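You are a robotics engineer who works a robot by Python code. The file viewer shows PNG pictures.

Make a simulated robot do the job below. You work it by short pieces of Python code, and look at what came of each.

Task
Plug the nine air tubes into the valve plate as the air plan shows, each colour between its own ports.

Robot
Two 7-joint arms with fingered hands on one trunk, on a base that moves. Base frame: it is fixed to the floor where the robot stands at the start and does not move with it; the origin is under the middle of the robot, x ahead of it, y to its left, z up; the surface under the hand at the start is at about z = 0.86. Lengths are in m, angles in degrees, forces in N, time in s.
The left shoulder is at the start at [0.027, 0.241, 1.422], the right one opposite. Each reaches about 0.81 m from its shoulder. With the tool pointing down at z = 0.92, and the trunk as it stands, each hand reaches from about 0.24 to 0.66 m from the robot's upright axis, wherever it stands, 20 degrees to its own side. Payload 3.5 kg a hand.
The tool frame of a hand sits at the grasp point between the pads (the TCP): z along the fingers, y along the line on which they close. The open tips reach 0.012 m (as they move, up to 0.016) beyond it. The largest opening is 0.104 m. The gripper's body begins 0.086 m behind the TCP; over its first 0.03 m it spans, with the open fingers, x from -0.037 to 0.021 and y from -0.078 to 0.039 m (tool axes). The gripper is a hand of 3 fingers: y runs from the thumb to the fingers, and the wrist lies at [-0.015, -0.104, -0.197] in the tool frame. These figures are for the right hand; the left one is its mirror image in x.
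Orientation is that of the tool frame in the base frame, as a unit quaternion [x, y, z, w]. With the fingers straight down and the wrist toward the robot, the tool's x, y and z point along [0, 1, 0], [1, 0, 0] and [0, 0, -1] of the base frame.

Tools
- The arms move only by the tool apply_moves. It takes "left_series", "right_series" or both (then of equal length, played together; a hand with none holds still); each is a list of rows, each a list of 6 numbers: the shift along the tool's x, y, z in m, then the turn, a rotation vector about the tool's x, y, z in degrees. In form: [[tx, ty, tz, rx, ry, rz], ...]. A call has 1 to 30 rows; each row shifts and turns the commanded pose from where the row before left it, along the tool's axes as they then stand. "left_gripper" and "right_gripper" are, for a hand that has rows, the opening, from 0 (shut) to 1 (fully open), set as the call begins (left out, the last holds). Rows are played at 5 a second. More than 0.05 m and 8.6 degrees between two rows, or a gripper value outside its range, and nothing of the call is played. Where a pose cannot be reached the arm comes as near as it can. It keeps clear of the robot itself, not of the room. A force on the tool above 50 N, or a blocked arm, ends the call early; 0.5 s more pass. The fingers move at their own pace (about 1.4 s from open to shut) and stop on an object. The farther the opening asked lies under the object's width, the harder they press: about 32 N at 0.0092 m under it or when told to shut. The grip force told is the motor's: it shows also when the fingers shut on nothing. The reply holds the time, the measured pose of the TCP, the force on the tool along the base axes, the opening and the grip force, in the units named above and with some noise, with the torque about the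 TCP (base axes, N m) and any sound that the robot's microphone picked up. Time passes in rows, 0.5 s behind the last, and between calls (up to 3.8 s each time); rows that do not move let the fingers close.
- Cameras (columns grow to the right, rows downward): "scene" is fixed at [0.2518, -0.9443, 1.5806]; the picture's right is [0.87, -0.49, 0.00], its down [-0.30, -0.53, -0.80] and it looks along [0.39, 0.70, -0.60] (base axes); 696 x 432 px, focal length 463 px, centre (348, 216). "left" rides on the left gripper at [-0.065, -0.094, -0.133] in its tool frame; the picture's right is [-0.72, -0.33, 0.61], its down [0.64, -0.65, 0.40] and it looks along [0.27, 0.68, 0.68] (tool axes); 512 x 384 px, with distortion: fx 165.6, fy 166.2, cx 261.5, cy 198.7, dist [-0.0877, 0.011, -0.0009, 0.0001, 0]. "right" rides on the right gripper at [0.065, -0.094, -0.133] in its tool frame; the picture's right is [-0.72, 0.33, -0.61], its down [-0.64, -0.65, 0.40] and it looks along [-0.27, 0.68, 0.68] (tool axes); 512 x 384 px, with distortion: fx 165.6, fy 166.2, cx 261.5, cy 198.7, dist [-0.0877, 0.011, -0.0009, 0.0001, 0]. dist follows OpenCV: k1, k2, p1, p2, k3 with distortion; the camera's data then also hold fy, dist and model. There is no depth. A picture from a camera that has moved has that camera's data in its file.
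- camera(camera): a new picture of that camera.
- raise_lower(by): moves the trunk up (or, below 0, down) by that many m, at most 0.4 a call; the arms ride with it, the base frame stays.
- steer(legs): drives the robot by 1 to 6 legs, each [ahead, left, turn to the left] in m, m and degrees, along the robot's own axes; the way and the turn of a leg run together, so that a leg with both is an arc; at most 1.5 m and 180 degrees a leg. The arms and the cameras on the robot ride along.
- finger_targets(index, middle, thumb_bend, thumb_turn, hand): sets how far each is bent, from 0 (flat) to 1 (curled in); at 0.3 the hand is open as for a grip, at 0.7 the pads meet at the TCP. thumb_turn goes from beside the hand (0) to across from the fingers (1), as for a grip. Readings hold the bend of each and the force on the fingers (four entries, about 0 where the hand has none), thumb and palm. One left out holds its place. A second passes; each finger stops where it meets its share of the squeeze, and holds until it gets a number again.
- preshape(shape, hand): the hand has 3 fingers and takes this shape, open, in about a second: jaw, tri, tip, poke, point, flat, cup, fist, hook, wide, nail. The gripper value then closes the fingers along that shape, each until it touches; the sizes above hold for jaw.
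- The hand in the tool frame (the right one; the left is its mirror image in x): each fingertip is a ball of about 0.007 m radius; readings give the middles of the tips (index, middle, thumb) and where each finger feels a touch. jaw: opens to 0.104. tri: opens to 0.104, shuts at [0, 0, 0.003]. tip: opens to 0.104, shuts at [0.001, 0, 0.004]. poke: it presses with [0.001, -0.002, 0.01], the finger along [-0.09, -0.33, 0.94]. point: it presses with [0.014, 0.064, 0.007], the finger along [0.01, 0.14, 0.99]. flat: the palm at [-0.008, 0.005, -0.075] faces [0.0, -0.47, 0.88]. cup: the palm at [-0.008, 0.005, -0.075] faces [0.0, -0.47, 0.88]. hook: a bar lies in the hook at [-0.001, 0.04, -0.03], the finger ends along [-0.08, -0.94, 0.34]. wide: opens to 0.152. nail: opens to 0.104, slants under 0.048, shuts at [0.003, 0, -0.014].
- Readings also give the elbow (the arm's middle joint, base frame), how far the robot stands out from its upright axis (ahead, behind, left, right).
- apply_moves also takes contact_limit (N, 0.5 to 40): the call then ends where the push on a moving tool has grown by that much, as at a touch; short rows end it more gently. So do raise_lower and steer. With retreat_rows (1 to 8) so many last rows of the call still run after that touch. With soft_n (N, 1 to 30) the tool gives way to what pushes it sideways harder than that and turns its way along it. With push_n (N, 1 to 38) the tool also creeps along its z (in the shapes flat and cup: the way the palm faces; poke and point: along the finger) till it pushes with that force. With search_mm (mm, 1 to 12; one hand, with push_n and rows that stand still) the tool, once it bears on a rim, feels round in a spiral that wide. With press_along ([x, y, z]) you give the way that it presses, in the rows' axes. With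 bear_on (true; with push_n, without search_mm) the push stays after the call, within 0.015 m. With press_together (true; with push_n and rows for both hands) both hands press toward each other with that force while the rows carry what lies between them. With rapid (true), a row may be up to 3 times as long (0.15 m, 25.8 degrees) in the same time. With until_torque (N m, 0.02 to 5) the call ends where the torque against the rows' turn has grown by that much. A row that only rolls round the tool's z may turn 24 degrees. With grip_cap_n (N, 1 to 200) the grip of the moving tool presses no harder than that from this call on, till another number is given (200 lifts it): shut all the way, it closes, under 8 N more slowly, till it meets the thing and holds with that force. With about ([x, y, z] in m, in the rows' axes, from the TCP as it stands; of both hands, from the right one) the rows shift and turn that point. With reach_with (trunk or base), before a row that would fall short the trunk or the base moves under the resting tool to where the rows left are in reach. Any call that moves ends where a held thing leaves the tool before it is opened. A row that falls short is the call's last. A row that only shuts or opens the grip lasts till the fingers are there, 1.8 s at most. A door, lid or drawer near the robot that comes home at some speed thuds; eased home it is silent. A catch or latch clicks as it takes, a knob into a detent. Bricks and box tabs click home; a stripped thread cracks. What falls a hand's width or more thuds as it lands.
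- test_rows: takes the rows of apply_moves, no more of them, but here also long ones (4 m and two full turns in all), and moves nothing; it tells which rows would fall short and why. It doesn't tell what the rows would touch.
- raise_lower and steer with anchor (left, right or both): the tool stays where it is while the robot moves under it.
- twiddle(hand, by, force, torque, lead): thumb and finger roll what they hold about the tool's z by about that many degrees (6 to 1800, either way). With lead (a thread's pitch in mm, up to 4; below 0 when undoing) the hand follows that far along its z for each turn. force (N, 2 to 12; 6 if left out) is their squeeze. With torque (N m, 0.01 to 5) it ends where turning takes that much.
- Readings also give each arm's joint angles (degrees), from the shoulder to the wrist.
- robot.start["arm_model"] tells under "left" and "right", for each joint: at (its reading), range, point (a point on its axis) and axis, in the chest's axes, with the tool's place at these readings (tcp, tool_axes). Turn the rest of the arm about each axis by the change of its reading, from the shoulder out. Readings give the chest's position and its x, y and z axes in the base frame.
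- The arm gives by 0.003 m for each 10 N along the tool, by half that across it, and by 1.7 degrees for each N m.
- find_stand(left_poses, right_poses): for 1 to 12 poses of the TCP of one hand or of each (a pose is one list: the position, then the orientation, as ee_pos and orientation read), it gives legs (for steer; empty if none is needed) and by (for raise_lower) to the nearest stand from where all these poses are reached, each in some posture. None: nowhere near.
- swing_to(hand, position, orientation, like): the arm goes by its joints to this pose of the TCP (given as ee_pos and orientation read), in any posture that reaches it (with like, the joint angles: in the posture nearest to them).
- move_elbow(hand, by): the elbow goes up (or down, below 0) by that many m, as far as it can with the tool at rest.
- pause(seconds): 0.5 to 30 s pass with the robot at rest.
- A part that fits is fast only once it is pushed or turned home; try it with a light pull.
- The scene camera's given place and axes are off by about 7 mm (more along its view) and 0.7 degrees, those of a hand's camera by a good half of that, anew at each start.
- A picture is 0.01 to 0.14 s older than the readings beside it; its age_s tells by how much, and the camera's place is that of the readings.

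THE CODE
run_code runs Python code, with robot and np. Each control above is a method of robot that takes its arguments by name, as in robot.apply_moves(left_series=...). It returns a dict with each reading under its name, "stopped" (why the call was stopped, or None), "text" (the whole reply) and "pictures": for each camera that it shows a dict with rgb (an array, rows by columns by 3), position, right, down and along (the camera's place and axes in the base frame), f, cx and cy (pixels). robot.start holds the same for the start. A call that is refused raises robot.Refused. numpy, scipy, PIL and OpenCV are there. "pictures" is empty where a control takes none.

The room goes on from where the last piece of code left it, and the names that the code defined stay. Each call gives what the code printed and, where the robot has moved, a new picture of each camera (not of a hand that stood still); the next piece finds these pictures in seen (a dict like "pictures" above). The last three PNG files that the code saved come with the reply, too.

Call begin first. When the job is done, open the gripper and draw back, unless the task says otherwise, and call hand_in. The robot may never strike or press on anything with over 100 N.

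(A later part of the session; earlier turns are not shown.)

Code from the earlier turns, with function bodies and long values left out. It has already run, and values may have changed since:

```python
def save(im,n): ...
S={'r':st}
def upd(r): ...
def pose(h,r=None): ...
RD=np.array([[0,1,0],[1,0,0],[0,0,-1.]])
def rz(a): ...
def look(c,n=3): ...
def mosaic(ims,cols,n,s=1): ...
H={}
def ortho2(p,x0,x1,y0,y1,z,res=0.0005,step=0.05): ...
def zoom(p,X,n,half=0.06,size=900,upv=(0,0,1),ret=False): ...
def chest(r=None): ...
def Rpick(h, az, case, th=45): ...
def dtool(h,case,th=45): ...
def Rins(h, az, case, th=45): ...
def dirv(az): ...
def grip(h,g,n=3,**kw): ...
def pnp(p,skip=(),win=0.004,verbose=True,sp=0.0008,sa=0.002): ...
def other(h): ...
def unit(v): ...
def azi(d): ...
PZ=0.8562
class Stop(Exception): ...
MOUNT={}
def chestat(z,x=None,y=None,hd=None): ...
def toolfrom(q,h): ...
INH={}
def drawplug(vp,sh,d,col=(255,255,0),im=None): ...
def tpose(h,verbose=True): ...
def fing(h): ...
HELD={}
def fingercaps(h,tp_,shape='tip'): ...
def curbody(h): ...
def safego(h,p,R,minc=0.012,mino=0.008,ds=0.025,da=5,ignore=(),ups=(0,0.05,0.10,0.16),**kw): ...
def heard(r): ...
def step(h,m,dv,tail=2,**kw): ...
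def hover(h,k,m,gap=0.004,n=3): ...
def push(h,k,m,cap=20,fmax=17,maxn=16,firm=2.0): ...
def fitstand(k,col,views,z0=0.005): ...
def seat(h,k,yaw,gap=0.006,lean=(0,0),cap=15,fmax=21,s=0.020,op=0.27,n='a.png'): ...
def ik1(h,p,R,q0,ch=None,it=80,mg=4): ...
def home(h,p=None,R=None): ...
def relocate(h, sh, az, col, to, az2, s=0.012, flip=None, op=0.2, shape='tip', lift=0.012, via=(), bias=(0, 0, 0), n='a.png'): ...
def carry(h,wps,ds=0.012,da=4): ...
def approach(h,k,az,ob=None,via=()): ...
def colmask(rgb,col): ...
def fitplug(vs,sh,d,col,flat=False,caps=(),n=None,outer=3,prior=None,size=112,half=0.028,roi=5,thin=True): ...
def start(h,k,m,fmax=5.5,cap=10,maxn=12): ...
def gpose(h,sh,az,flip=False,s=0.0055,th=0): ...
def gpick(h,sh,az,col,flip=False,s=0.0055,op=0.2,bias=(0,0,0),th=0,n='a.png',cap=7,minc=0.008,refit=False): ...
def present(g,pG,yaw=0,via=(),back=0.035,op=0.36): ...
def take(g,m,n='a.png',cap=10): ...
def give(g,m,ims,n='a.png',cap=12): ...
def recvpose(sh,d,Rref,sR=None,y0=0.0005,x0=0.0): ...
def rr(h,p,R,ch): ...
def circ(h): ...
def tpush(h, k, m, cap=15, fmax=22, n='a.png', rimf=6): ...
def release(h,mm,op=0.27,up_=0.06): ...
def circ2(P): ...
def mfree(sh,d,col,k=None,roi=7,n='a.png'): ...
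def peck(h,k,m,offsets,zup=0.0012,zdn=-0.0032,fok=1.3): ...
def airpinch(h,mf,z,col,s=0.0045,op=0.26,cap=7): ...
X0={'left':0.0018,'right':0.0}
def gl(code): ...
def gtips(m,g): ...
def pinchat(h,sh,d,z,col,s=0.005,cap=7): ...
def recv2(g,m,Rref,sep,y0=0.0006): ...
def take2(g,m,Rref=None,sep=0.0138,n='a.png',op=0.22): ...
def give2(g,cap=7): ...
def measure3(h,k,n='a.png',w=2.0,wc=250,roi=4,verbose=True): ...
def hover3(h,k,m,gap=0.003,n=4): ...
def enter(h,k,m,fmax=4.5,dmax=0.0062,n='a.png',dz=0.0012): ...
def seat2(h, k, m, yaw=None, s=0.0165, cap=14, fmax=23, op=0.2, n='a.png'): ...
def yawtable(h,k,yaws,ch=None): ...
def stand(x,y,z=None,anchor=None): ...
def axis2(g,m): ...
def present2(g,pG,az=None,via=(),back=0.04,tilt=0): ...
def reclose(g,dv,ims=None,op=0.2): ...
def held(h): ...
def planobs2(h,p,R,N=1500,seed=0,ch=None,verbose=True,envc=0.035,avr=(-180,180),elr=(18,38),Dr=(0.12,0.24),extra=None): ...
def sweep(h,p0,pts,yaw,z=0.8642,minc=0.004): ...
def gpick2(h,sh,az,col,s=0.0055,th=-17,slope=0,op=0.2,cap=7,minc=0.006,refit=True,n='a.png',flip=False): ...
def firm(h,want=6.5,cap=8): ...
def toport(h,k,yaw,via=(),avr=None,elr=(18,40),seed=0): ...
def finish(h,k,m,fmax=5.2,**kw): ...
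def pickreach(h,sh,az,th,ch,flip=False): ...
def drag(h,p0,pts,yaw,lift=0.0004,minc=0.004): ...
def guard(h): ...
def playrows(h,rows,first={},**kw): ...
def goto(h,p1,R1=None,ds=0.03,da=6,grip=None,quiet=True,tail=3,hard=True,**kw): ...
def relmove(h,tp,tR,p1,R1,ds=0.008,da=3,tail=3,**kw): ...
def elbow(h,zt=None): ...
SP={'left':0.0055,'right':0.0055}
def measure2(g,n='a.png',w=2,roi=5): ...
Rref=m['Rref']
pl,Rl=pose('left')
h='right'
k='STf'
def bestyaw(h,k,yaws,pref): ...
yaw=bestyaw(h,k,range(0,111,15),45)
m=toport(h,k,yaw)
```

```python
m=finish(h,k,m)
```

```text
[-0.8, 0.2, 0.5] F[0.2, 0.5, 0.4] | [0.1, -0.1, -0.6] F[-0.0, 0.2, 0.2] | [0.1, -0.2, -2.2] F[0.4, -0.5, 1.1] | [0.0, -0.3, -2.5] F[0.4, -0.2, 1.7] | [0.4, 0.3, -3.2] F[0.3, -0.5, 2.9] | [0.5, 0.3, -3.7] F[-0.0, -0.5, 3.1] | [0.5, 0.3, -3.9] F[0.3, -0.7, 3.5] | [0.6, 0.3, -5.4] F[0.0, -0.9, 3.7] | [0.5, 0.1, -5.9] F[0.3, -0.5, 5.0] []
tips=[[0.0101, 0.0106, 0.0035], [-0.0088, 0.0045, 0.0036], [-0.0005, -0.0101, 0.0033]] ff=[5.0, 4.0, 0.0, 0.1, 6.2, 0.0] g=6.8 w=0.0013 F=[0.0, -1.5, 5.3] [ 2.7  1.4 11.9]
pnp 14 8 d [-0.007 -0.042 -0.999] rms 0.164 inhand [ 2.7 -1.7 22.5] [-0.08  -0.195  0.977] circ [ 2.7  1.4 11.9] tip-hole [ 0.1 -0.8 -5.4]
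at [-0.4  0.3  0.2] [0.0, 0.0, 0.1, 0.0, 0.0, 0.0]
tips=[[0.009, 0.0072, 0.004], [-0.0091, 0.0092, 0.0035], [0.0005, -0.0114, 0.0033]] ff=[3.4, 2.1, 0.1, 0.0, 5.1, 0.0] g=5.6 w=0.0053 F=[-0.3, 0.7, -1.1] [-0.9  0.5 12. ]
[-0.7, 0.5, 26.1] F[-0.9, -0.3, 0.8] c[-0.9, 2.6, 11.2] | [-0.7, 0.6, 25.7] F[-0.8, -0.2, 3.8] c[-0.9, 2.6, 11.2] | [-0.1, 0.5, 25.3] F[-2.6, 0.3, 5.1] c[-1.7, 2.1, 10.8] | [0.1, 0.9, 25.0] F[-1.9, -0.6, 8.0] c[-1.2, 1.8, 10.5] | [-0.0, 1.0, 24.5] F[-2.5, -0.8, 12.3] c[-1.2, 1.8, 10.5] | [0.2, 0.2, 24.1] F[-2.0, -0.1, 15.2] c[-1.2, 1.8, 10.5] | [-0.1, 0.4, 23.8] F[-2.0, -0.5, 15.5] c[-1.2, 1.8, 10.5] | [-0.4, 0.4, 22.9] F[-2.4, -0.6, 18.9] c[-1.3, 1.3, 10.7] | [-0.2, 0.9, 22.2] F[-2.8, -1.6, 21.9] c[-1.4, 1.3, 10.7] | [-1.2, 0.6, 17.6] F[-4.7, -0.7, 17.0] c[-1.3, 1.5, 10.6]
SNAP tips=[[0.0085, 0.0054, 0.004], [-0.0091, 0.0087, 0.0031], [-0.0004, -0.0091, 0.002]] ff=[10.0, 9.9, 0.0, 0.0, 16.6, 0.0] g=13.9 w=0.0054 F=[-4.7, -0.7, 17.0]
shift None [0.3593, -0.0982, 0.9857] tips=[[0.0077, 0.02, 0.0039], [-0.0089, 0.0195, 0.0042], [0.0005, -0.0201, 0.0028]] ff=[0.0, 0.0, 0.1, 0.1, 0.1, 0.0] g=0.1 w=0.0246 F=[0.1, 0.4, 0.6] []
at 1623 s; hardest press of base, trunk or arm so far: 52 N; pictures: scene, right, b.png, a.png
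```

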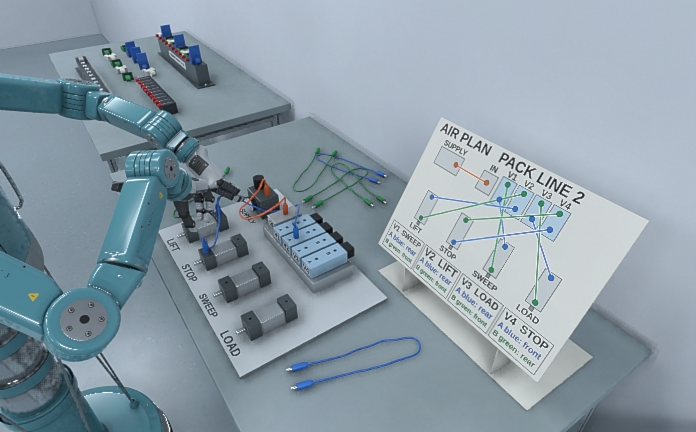

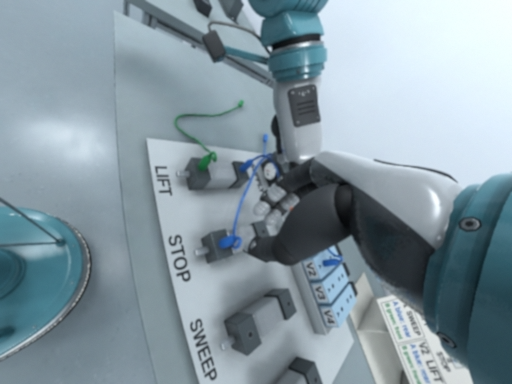

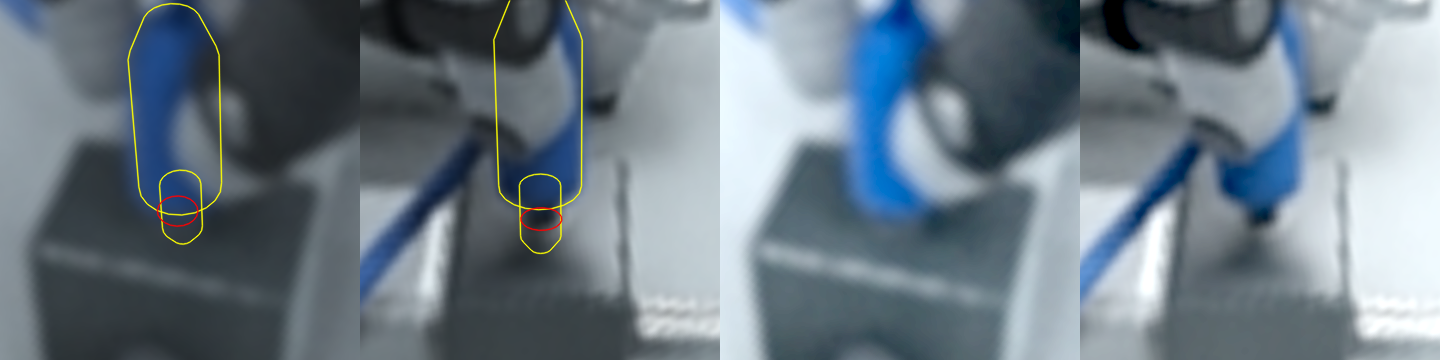

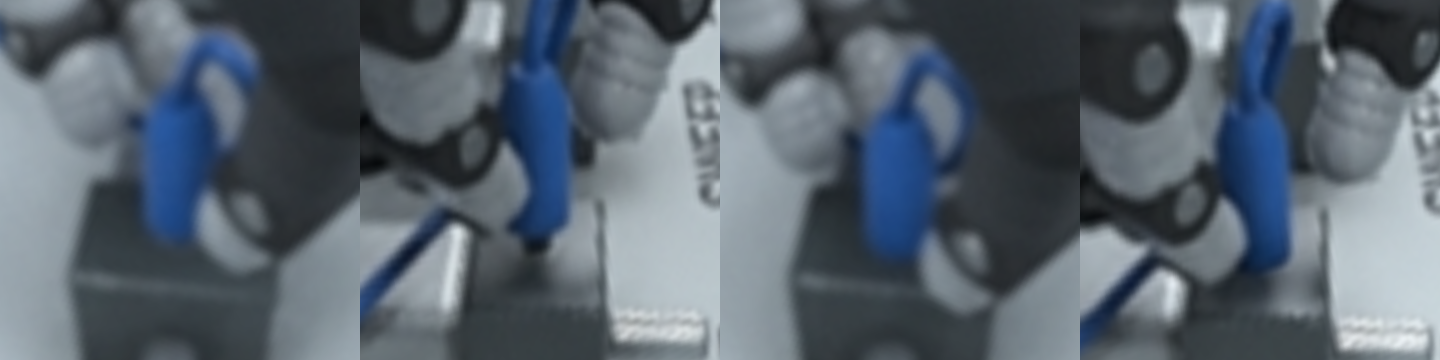

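```python
seat2.__defaults__=(None,0.0165,14,28,0.2,'a.png')
def clearup(z=1.09):
    for h_ in('left','right'):
        p_,R_=pose(h_)
        if p_[2]<z: goto(h_,np.r_[p_[:2],z],R_,tail=0,hard=False)
clearup()
safego('right',[0.42,-0.25,1.12],rz(50)@RD)
safego('left',[0.48,0.2,1.05],rz(-25)@RD)
stand(0.03,0.03,1.24)
ql=tpose('left')['qa']
save(ortho2(ql,0.42,0.8,-0.05,0.36,0.856,0.0006),'a.png')
```

```text
steer None [0.0227, 0.0263, -0.1]
trunk None
[0.0654, 0.0298, 1.2421] [0.6102, 0.2258, 1.0252] [0.5533, -0.223, 1.0937]
pnp left 10/10 res 0.06 tcp shift mm [ 0.39 -0.26  0.46] rot [-0.04 -0.07  0.  ]
at 1635 s; hardest press of base, trunk or arm so far: 52 N; pictures: scene, right, left, a.png
```

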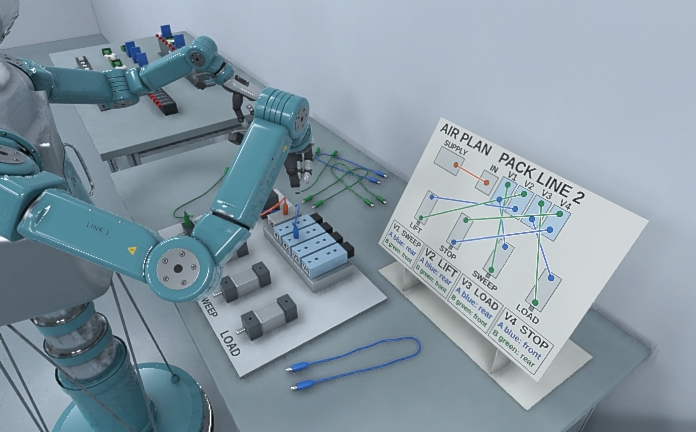

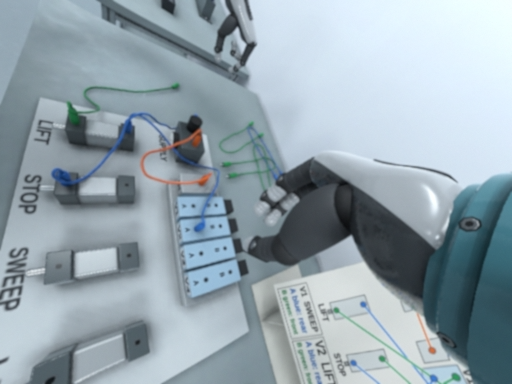

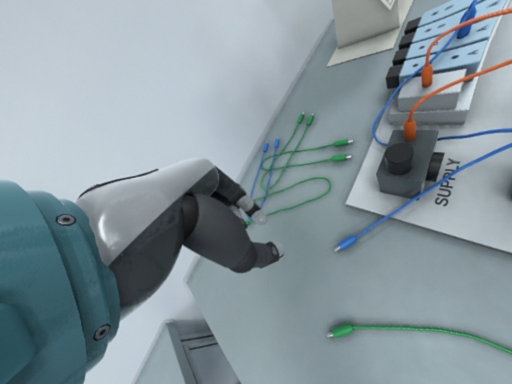

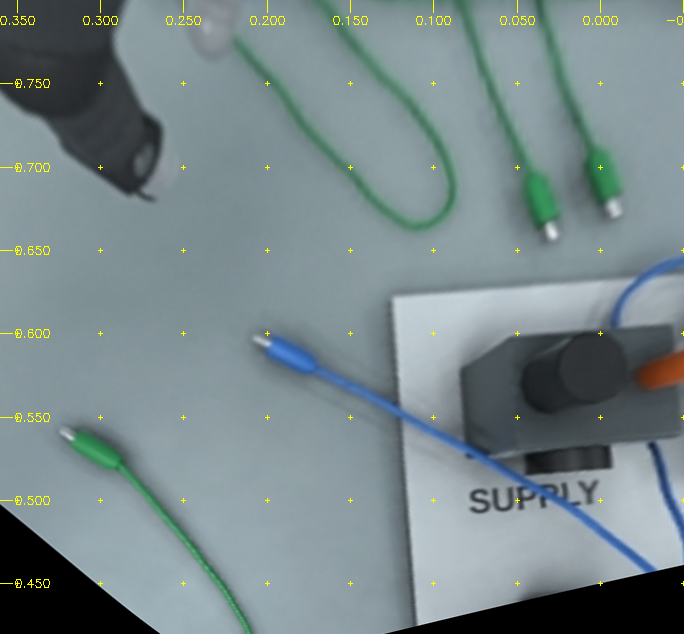

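```python
def fitlying(views,sh,az,col,z0=0.850,n=None):
    def pr(s,d):
        low=min(s[2]-0.0061,(s+0.0095*d)[2]-0.0027,(s-0.024*d)[2]-0.0061)
        return np.r_[np.repeat((low-z0)*500,16),np.repeat(d[2]*1.0,9)]
    s,d,rms,ims=fitplug(views,np.array(sh,float),dirv(az),col,prior=pr,roi=7,n=n)
    sl=-np.degrees(np.arcsin(d[2])); print('lying',np.round(s,4),'az %.1f slope %.1f rms %.2f'%(azi(d),sl,rms)); return s,azi(d),sl,ims
def look2pick(h,sh,az,col,z0=0.850,th=-17,views=None):
    # second view from near the pick pose, then a full fit
    sh=np.array(sh,float); R=Rpick(h,az,2,th*0.5); p=sh+[0,0,0.05]+0.025*R[:,1]+0.025*np.sign(MOUNT[h][0][0])*-R[:,0]*np.array([1,1,0])
    if S['r'][h+'_shape']!='tip': upd(robot.preshape(shape='tip',hand=h))
    grip(h,0.2,grip_cap_n=200); safego(h,p,R)
    q=tpose(h,False)['qa']; return fitlying((views or [])+[q],sh,az,col,z0,n='b.png')
sh,az,sl,_=look2pick('left',[0.592,0.198,PZ],65,'b',views=[ql])
gpick2('left',sh,az,'b',th=-17-sl,slope=sl,refit=False); firm('left')
```

```text
lying [0.5928 0.198  0.8558] az 62.5 slope 0.0 rms 0.15
touch True [ 1.   0.2 -0. ] [0.5, 0.0, 0.0, 0.0, 3.7, 0.1] [0.4, -0.5, 4.5]
tips=[[-0.0016, 0.0083, 0.0046], [0.0085, -0.0037, -0.0553], [-0.0003, -0.0132, 0.0026]] ff=[3.2, 0.1, 0.1, 0.0, 3.7, 0.0] g=2.6 w=0.0051 F=[-1.1, 0.7, -0.5]
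contact offset mm (index,thumb) [1.8 2.1] plug offset ~3.9 gap 21.5 Tn [5.8 4.5] Cn [3.9 2.4] Ty [ 3.8 -7.8] [3.5, 0.0, 0.1, 0.1, 3.7, 0.0]
firm 10.8 tips=[[-0.0005, 0.0095, 0.0052], [0.0089, -0.0029, -0.0556], [-0.0006, -0.0133, 0.0036]] ff=[5.1, 0.0, 0.0, 0.1, 5.4, 0.0] g=5.1 w=0.0047 F=[-0.2, -0.4, 0.6]
at 1650 s; hardest press of base, trunk or arm so far: 52 N; pictures: scene, left, b.png, a.png
```

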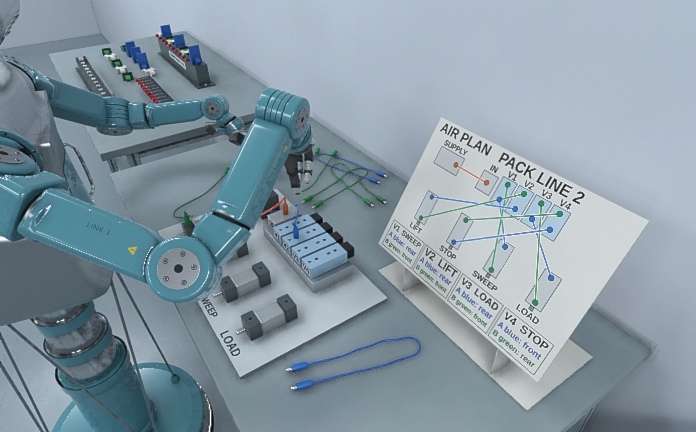

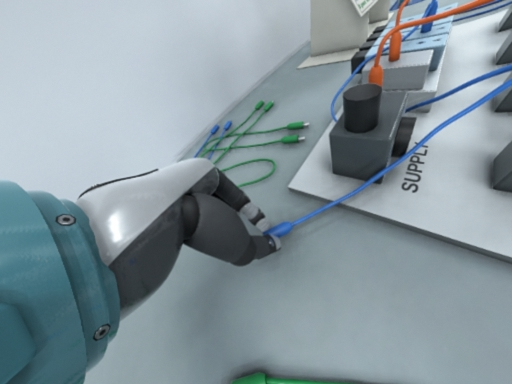

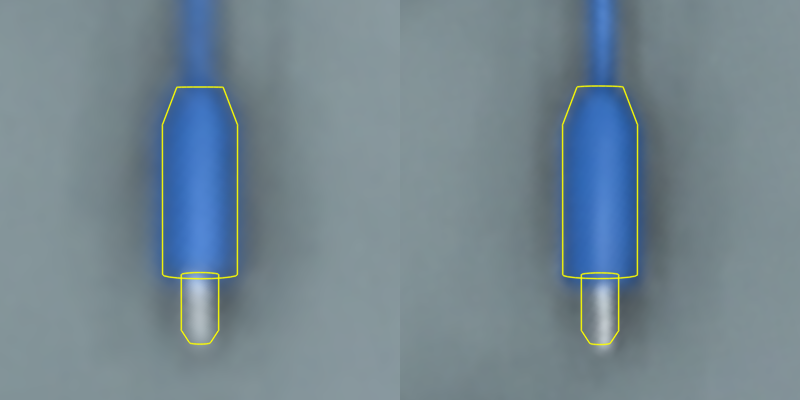

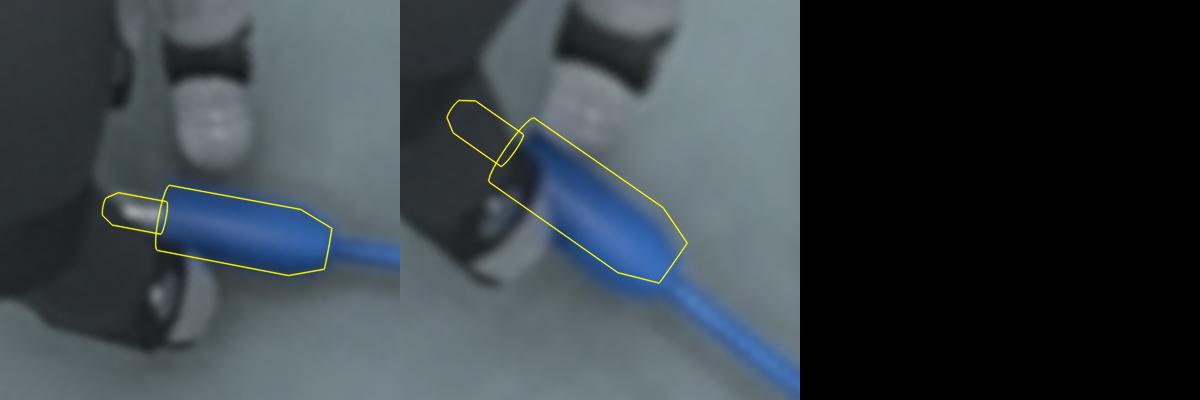

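```python
pl,Rl=pose('left')
m=present2('left',[0.49,-0.05,1.045],via=[([0.56,0.15,0.96],Rl),([0.51,0.06,1.03],Rins('left',-103,2,40))])
m,ims=take2('left',m,m['Rref']); print(S['r']['right_mean force'],S['r'].get('right_touch'))
```

```text
elbow up left 0.996 -> 1.0556 None
carried [4.5, 0.0, 0.0, 0.1, 4.7, 0.0] [-0.2, -0.6, -0.4]
pnp 2 10 rms 0.28 giver frame [ 5.2 -2.6  4.3] [ 0.957  0.071 -0.28 ] off 1.6 | in receiver [ 2.4  0.2 39.6] [-0.079 -0.015  0.997]
tips=[[-0.0011, 0.0093, 0.0041], [0.0089, -0.002, -0.0557], [-0.0005, -0.0135, 0.0032]] ff=[4.9, 0.1, 0.1, 0.1, 5.0, 0.0] g=5.0 w=0.0051 F=[0.0, 0.0, -0.2]
pnp 0 9 rms 0.25 giver frame [ 5.6 -2.8  3.7] [ 0.945  0.048 -0.322] off 1.5 | in receiver [ 3.8  0.3 31.9] [-0.034  0.036  0.999]
at [ 0.3 -0.4  0.2] ff [0.1, 0.1, 0.1, 0.0, 0.0, 0.1] [4.7, 0.0, 0.0, 0.1, 4.8, 0.0]
recv tips=[[0.0096, 0.009, 0.0034], [-0.008, 0.0038, 0.004], [0.0006, -0.0138, 0.0027]] ff=[1.9, 1.7, 0.0, 0.0, 2.4, 0.1] g=2.9 w=0.0035 F=[0.8, 0.1, 1.8] [ 3.2 -1.6 12.4]
giver tips=[[-0.001, 0.0087, 0.0049], [0.0089, -0.002, -0.0557], [-0.0004, -0.0126, 0.0029]] ff=[5.0, 0.1, 0.0, 0.0, 4.9, 0.0] g=4.8 w=0.0046 F=[0.2, 0.1, -0.7]
[-0.19, -0.11, 0.49] [[0.0066, 0.0049, 0.0042], [-0.0041, 0.0015, 0.0056], [0.0009, -0.0073, 0.0029]]
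at 1671 s; hardest press of base, trunk or arm so far: 52 N; pictures: scene, right, left, a.png
```

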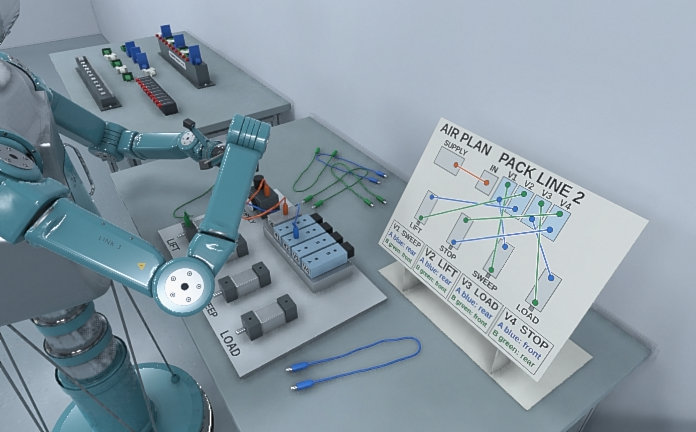

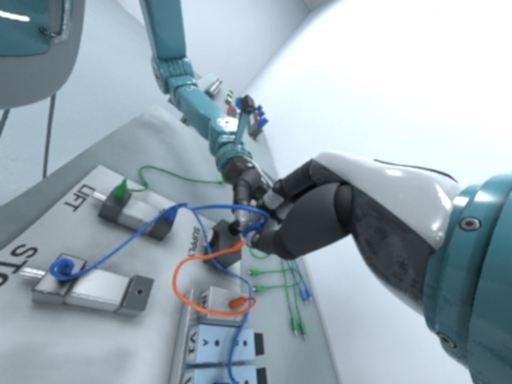

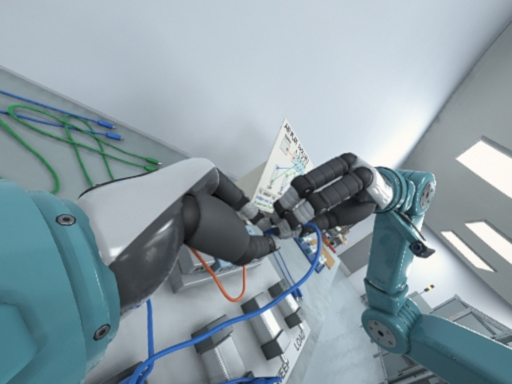

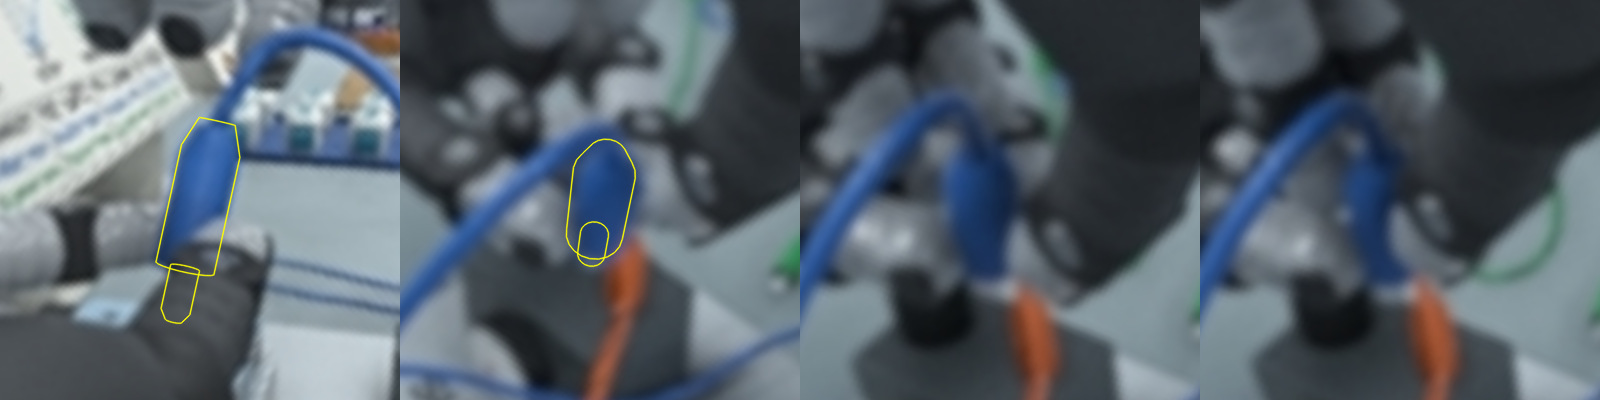

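```python
HB={'right':np.array([0.002,0.0,0.0]),'left':np.array([-0.0005,0.0,0.0])}
def recv2(g,m,Rref,sep,y0=0.0006):
    h=other(g); a,d=axis2(g,m); y=unit(Rref[:,1]-(Rref[:,1]@d)*d); R=np.stack([np.cross(y,d),y,d],1)
    return a-(sep+0.004)*d-X0[h]*R[:,0]-y0*y+R@HB[h],R
reclose('left',[0.003,-0.0015,0])
```

```text
open F [-0.06, 0.01, -0.15] None [4.9, 0.0, 0.1, 0.1, 4.8, 0.0]
recv tips=[[0.0078, 0.0079, 0.0034], [-0.0088, 0.0078, 0.0046], [-0.0003, -0.0145, 0.0021]] ff=[1.5, 1.1, 0.0, 0.0, 1.9, 0.1] g=3.3 w=0.0094 F=[0.4, 1.5, 0.8] [-0.4 -1.8 12.7] [0.04, 0.6, 0.25] [[0.005, 0.0033, 0.005], [-0.0057, 0.004, 0.0037], [0.0002, -0.0086, 0.0024]]
giver tips=[[-0.001, 0.0087, 0.0049], [0.0089, -0.002, -0.0557], [-0.0011, -0.0139, 0.003]] ff=[4.8, 0.1, 0.1, 0.1, 4.9, 0.0] g=4.6 w=0.0046 F=[0.3, -0.4, -0.8]
at 1676 s; hardest press of base, trunk or arm so far: 52 N; pictures: scene, right, a.png
```

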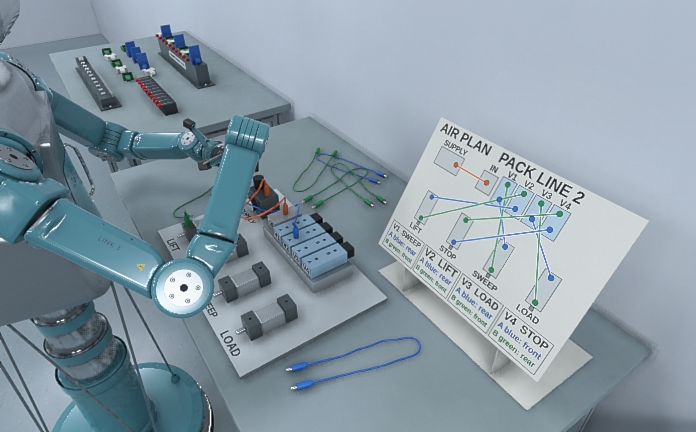

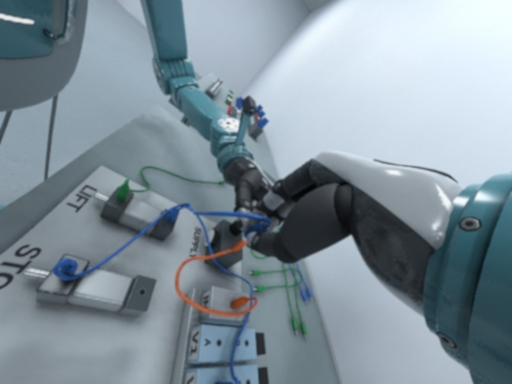

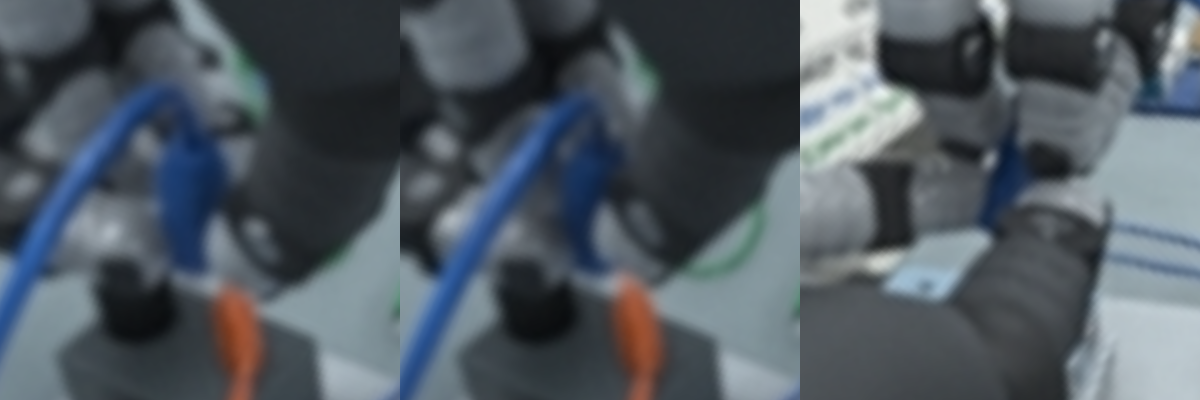

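```python
def give2(g,cap=7):
    h=other(g)
    grip(h,0.0,3,grip_cap_n=6)
    grip(g,0.24,4,grip_cap_n=200)
    upd(robot.apply_moves(**{g+'_series':[[0,0,-0.01,0,0,0]]*7}))
    grip(h,0.0,2,grip_cap_n=cap)
    c=circ2(S['r'][h+'_fingertips']); print('recv',fing(h),c)
    INH[h]=(np.array([X0[h]+c[0]*1e-3,c[1]*1e-3-0.0005,0.023]),np.array([0,0,1.])); HELD[h]=dict(case=0,th=90,col=HELD[g]['col']); HELD.pop(g)
    if not held(h): raise Stop('lost')
    p_,R_=pose(g); goto(g,p_-0.02*R_[:,2]+[0,0,0.04],R_,tail=0,hard=False)
give2('left')
h='right';k='V4A'
stand(0.02,-0.10,anchor='both')
print(yawtable(h,k,range(0,111,15))); yaw=bestyaw(h,k,range(0,111,15),45); print(yaw)
m=toport(h,k,yaw); print(fing(h))
```

```text
recv tips=[[0.0094, 0.0054, 0.0039], [-0.007, 0.0066, 0.0045], [0.0001, -0.0143, 0.0035]] ff=[1.8, 3.5, 0.1, 0.0, 4.6, 0.1] g=5.0 w=0.0048 F=[0.4, -0.2, 0.1] [ 0.6 -2.5 11.8]
elbow up left 1.002 -> 1.0482 None
steer None [0.0251, -0.0923, 0.0]
[0.0622, -0.0929, 1.2417] [0.5132, 0.0419, 1.0878] [0.4856, -0.0582, 1.0648]
[(0, 32, 8.4, 'valves'), (15, 35, 8.4, 'valves'), (30, 40, 8.4, 'valves'), (45, 45, 8.4, 'valves'), (60, 51, 8.4, 'valves'), (75, 42, 8.4, 'valves'), (90, 53, 8.4, 'valves'), (105, 37, 8.4, 'valves')]
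45
obs score 0.333 av -60 (own 10) el 32 D 0.178 nf 15 margin 27 [ 0.6434 -0.131   0.9733] [ 0.54  0.38 -0.75] 99
carried [2.2, 3.4, 0.1, 0.1, 4.7, 0.0] [-1.3, 0.7, -1.1]
pnp 15 9 d [ 0.03  -0.008 -1.   ] rms 0.231 inhand [ 1.   0.5 23.9] [-0.026  0.019  0.999] circ [ 0.2 -0.9 12. ] tip-hole [ 5.3  2.  15.6]
Traceback (most recent call last):
  File "code184", line 15, in <module>
    m=toport(h,k,yaw); print(fing(h))
  File "code166", line 9, in toport
    if min(m['qa']['npnp'],m['qb']['npnp'])<4 or m['rms']>0.22: raise Stop('poor view')
                                                                ^^^^^^^^^^^^^^^^^^^^^^^
Stop: poor view
at 1699 s; hardest press of base, trunk or arm so far: 52 N; pictures: scene, right, left, a.png
```

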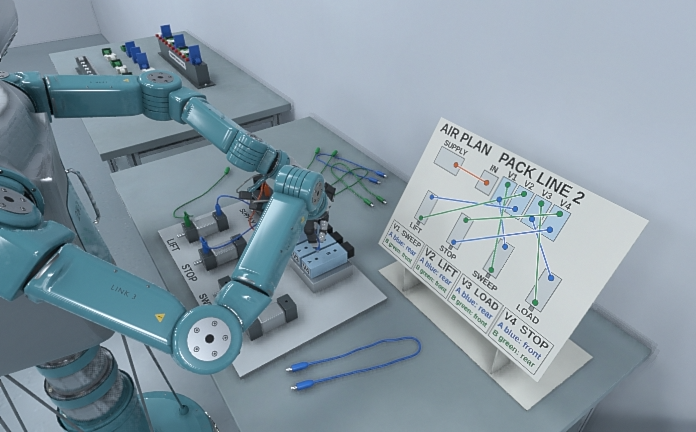

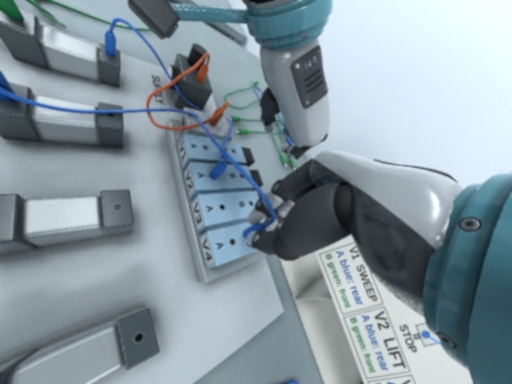

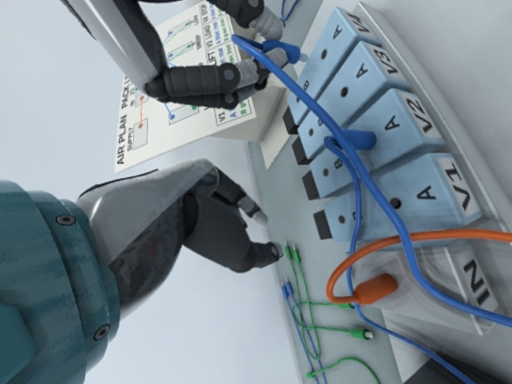

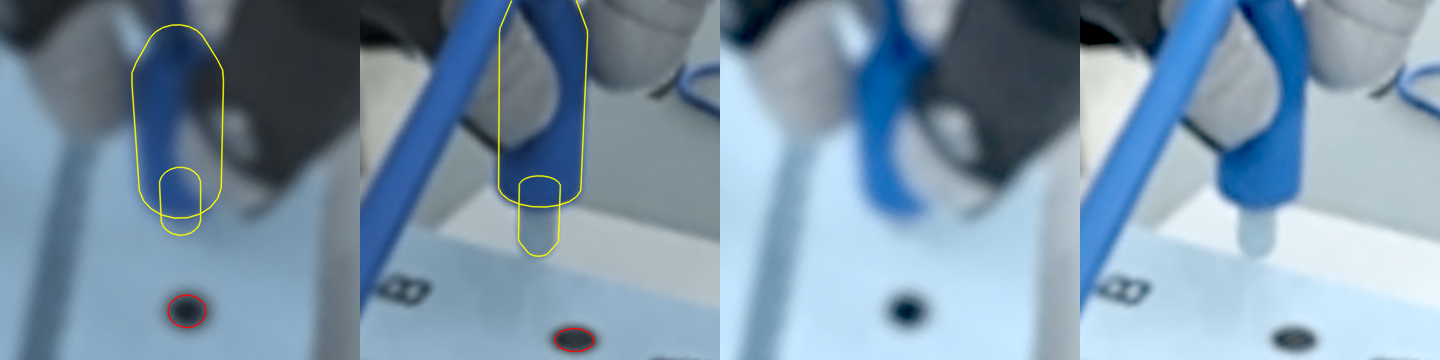

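```python
m=hover3(h,k,m)
```

```text
Traceback (most recent call last):
  File "code185", line 1, in <module>
    m=hover3(h,k,m)
  File "code143", line 24, in hover3
    e=m['tip']-H[k]; tilt=np.degrees(np.arccos(-m['d'][2]))
      ~^^^^^^^
KeyError: 'tip'
at 1699 s; hardest press of base, trunk or arm so far: 52 N; pictures: none, as the robot has not moved
```

```python
def toport(h,k,yaw,via=(),avr=None,elr=(18,40),seed=0):
    o=other(h); R=rz(yaw)@RD; p=H[k]+[0,0,0.05]-R@np.r_[INH[h][0][:2],0]
    avr=avr or ((-170,30) if o=='left' else (-30,170))
    ob=planobs2(h,H[k]+[0,0,0.045],R,avr=avr,elr=elr,N=1800,seed=seed)
    if ob is None: raise Stop('no observer')
    carry(h,list(via)+[(p+[0,0,0.035],R),(p,R)])
    safego(o,ob[0],ob[1])
    m=measure3(h,k,roi=6,n='a.png')
    if min(m['qa']['npnp'],m['qb']['npnp'])<4 or m['rms']>0.28: raise Stop('poor view')
    return hover3(h,k,m)
m=measure3(h,k); m=hover3(h,k,m)
```

```text
pnp 14 9 d [ 0.081 -0.024 -0.996] rms 0.200 inhand [ 0.4  0.5 24.1] [-0.073  0.043  0.996] circ [ 0.2 -0.9 12. ] tip-hole [ 6.3  1.5 15.4]
pnp 14 9 d [ 0.016  0.013 -1.   ] rms 0.147 inhand [ 0.5  1.1 24.8] [-0.067  0.06   0.996] circ [ 0.2 -0.9 12. ] tip-hole [-0.3  1.5  2.5]
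pnp 13 9 d [ 0.03   0.013 -0.999] rms 0.134 inhand [ 0.7  0.7 23.8] [-0.077  0.067  0.995] circ [ 0.2 -0.9 12. ] tip-hole [0.  0.1 2.6]
at 1701 s; hardest press of base, trunk or arm so far: 52 N; pictures: scene, right, a.png
```

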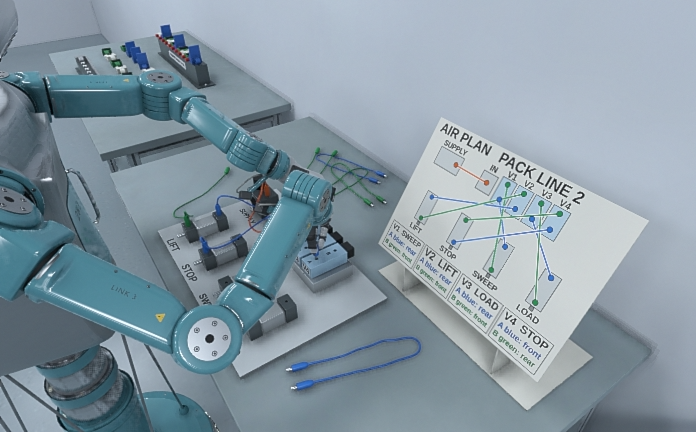

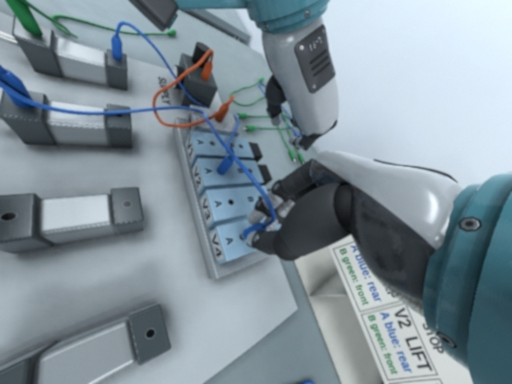

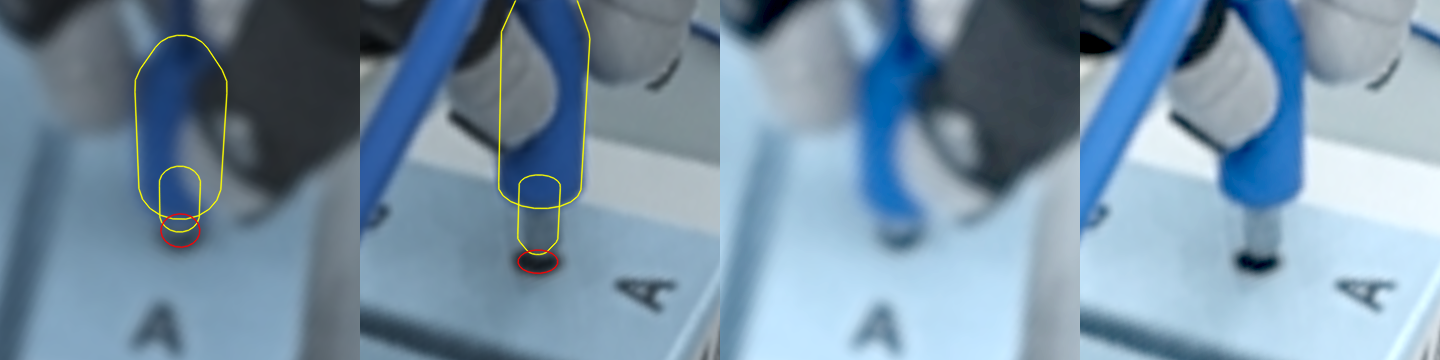

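```python
def nudge(h,m,own=0,obs=0):
    # the real tip lies this many mm to the right of the fitted one, in the own / observer picture
    A=[];b=[]
    for q,v in((m['qa'],own),(m['qb'],obs)):
        z=unit(m['tip']-q['position']); A.append(unit(np.cross(z,[0,0,1]))[:2]); b.append(v*1e-3)
    dv=np.r_[np.linalg.solve(np.array(A),b),0]; m=dict(m); m['tip']=m['tip']+dv; m['sh']=m['sh']+dv*0.4; m['d']=unit(m['tip']-m['sh'])
    INH[h]=(m['tR'].T@(m['sh']-m['tp']),m['tR'].T@m['d']); print('tip-hole',np.round((m['tip']-H[k])*1e3,1)); return m
m=nudge(h,m,0,0.8)
m=finish(h,k,m)
```

```text
tip-hole [-0.8 -0.1  2.6]
[-0.8, -0.2, 0.6] F[-0.4, -0.3, -0.2] | [-0.0, -0.8, -0.2] F[-0.2, -0.3, -0.1] | [-0.2, 0.6, -1.1] F[0.1, -0.1, 0.1] | [0.3, 0.4, -2.1] F[-0.2, -0.4, 1.4] | [0.5, 0.2, -2.6] F[0.1, -0.4, 2.1] | [0.7, -0.1, -3.7] F[0.6, -0.2, 3.2] | [0.3, -0.2, -3.9] F[1.8, -0.3, 3.8] | [0.6, -0.2, -5.0] F[0.9, -0.3, 3.5] | [1.0, 0.1, -5.7] F[0.6, -0.3, 4.8] []
tips=[[0.0092, 0.0071, 0.0045], [-0.0085, 0.0071, 0.0039], [-0.0003, -0.0134, 0.0011]] ff=[4.3, 6.2, 0.0, 0.0, 6.7, 0.0] g=6.7 w=0.005 F=[0.9, -0.3, 4.9] [ 0.3 -1.3 12.2]
pnp 12 9 d [-0.017 -0.025 -1.   ] rms 0.124 inhand [ 1.2 -0.1 23.6] [-0.068  0.004  0.998] circ [ 0.3 -1.3 12.2] tip-hole [ 0.4 -0.3 -5.5]
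at [ 0.1 -0.5  0.4] [0.0, 0.1, 0.0, 0.0, 0.0, 0.0]
tips=[[0.0092, 0.0086, 0.0051], [-0.0085, 0.008, 0.0045], [-0.0002, -0.0106, 0.0027]] ff=[4.2, 2.2, 0.1, 0.0, 5.2, 0.0] g=4.7 w=0.0023 F=[-0.5, 0.9, -0.1] [ 0.6  0.9 11.5]
[-0.1, -0.2, 26.3] F[-0.3, 0.5, -0.5] c[1.0, 0.2, 11.7] | [0.0, -0.3, 25.5] F[-1.3, 0.9, 1.7] c[1.6, 2.5, 11.3] | [0.3, -0.2, 25.3] F[-1.2, 0.2, 5.5] c[0.5, 1.8, 10.6] | [0.2, 0.2, 25.1] F[-0.4, -1.3, 8.1] c[0.9, 1.7, 10.4] | [0.7, 0.2, 24.7] F[-1.6, -2.0, 10.2] c[0.9, 1.7, 10.4] | [0.5, -0.1, 23.9] F[-0.8, -0.6, 13.0] c[1.6, 2.1, 10.9] | [0.1, -0.1, 22.8] F[-3.1, -2.0, 15.6] c[1.4, 2.0, 11.1] | [-0.6, -0.7, 18.0] F[-1.3, -1.3, 11.2] c[1.5, 1.8, 11.2]
SNAP tips=[[0.0103, 0.0087, 0.0038], [-0.0094, 0.0045, 0.003], [-0.0011, -0.0091, 0.0034]] ff=[13.0, 4.5, 0.0, 0.0, 15.9, 0.1] g=13.6 w=0.0016 F=[-1.3, -1.3, 11.2]
shift None [0.5583, -0.2673, 1.0083] tips=[[0.0087, 0.0183, 0.0046], [-0.0092, 0.0197, 0.004], [0.0002, -0.0196, 0.0024]] ff=[0.1, 0.0, 0.0, 0.1, 0.0, 0.1] g=0.0 w=0.0271 F=[-0.2, 0.2, 0.2] []
at 1729 s; hardest press of base, trunk or arm so far: 52 N; pictures: scene, right, b.png, a.png
```

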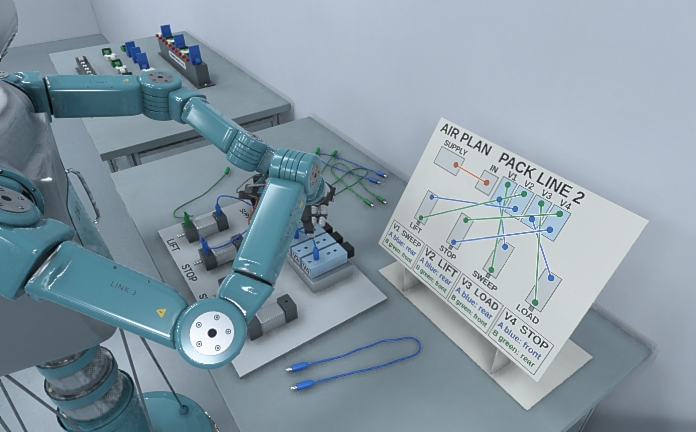

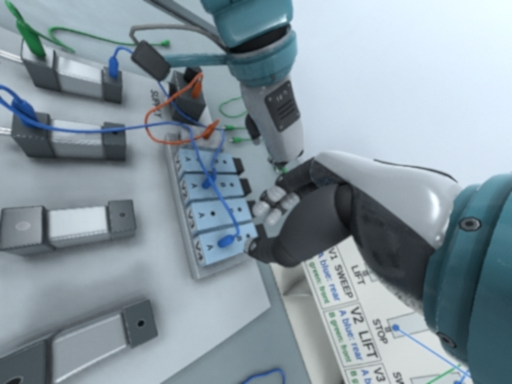

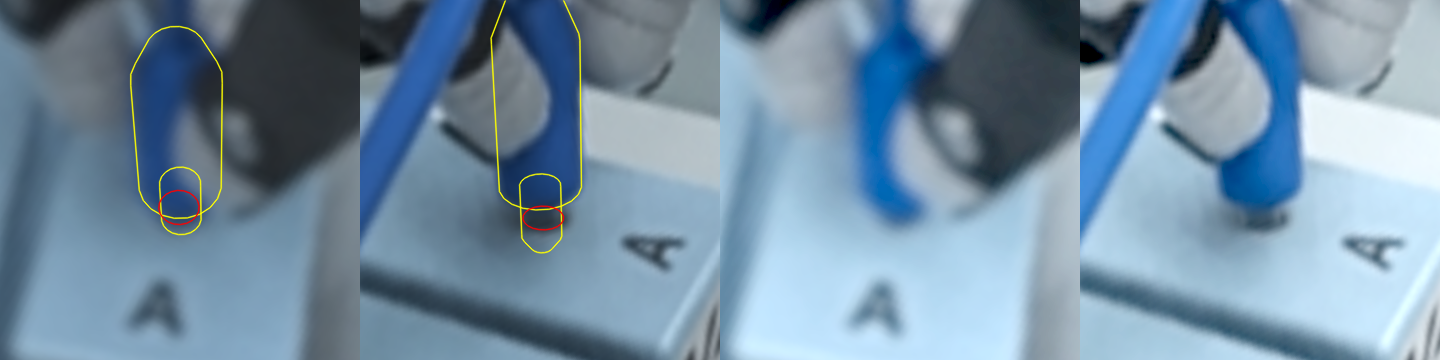

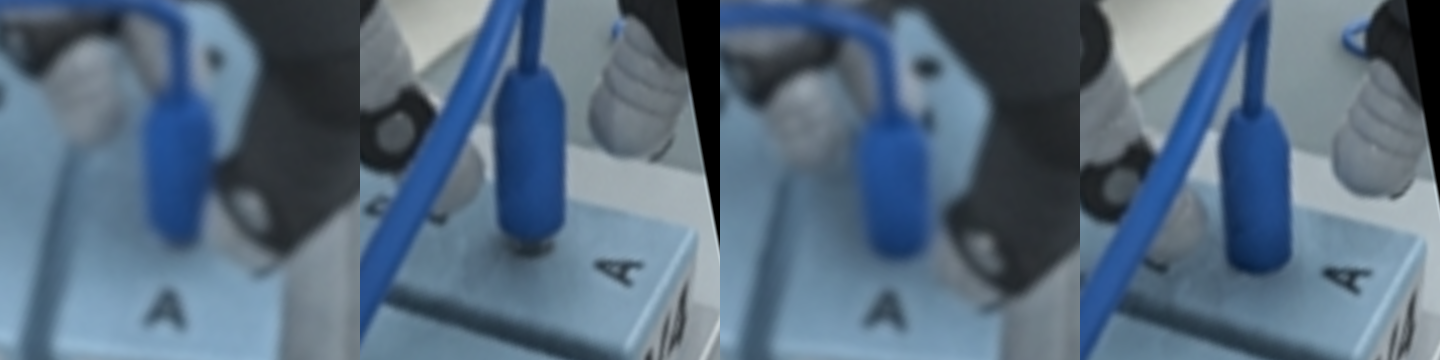

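```python
clearup(1.1)
safego('right',[0.48,-0.33,1.12],rz(50)@RD)
safego('left',[0.60,0.08,1.08],rz(-25)@RD)
stand(0.05,0.06,1.21)
print(rr('left',[0.685,0.112,0.862],rz(-20)@RD,chest()),S['r']['left_elbow'])
drag('left',(0.686,0.113),[(0.662,0.128),(0.635,0.155),(0.59,0.175),(0.53,0.18),(0.47,0.18)],-20)
goto('left',[0.64,0.33,1.0],rz(-10)@RD,hard=False)
ql=tpose('left')['qa']
save(ortho2(ql,0.45,0.96,-0.1,0.4,0.856,0.0007),'a.png')
```

```text
steer None [0.05, 0.0563, -0.2]
trunk None
[0.095, 0.0571, 1.2088] [0.622, 0.232, 1.0516] [0.5031, -0.1788, 1.0909]
31 [0.3543, 0.4641, 1.1294]
table touch z 0.8628 [-0.17, 0.18, 1.32]
[0.664, 0.1263, 0.8628] [-0.5, -0.2, 0.4]
[0.6352, 0.1526, 0.8627] [1.1, -0.4, 2.0]
[0.591, 0.1714, 0.8628] [2.0, -0.3, 3.3]
[0.5316, 0.1784, 0.8622] [1.5, -0.5, 4.2]
[0.4682, 0.1777, 0.8632] [1.6, -0.1, 3.7]
pnp: few 0
at 1767 s; hardest press of base, trunk or arm so far: 52 N; pictures: scene, right, left, a.png
```

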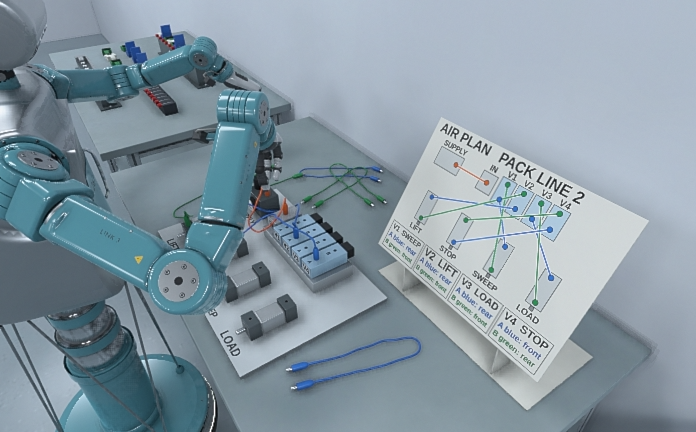

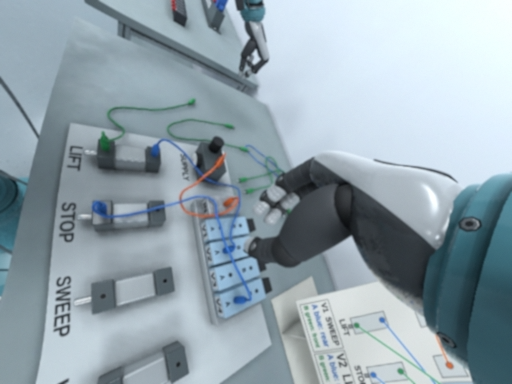

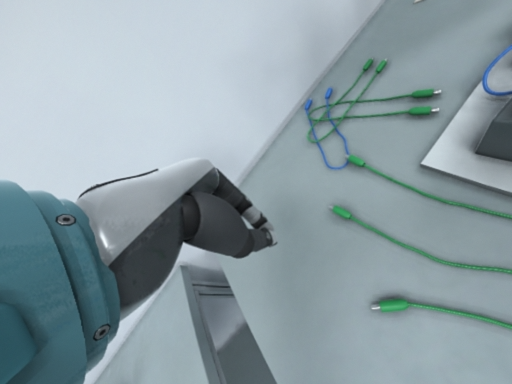

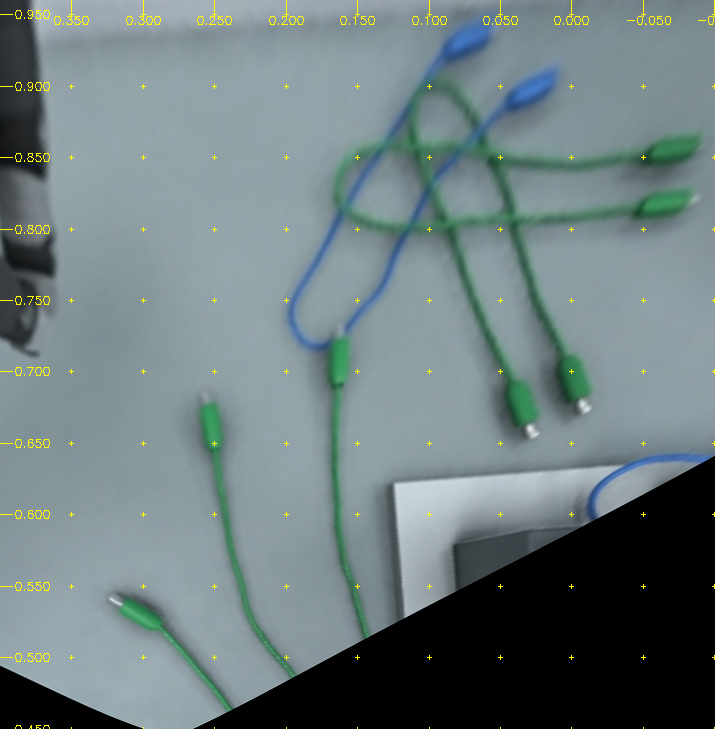

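```python
for z,x,y in [(1.21,0.05,0.056),(1.17,0.065,0.056),(1.17,0.065,0.12),(1.21,0.065,0.12)]:
    ch=chestat(z,x,y,0); print((z,x,y),[pickreach('left',(0.675,0.254),7,t_,ch) for t_ in(0,-10,-15)],[pickreach('left',(0.62,0.25),10,t_,ch) for t_ in(-15,)])
```

```text
(1.21, 0.05, 0.056) [-1, -1, -1] [23]
(1.17, 0.065, 0.056) [48, 11, -1] [44]
(1.17, 0.065, 0.12) [43, 21, -1] [40]
(1.21, 0.065, 0.12) [36, -1, -1] [41]
at 1767 s; hardest press of base, trunk or arm so far: 52 N; pictures: none, as the robot has not moved
```

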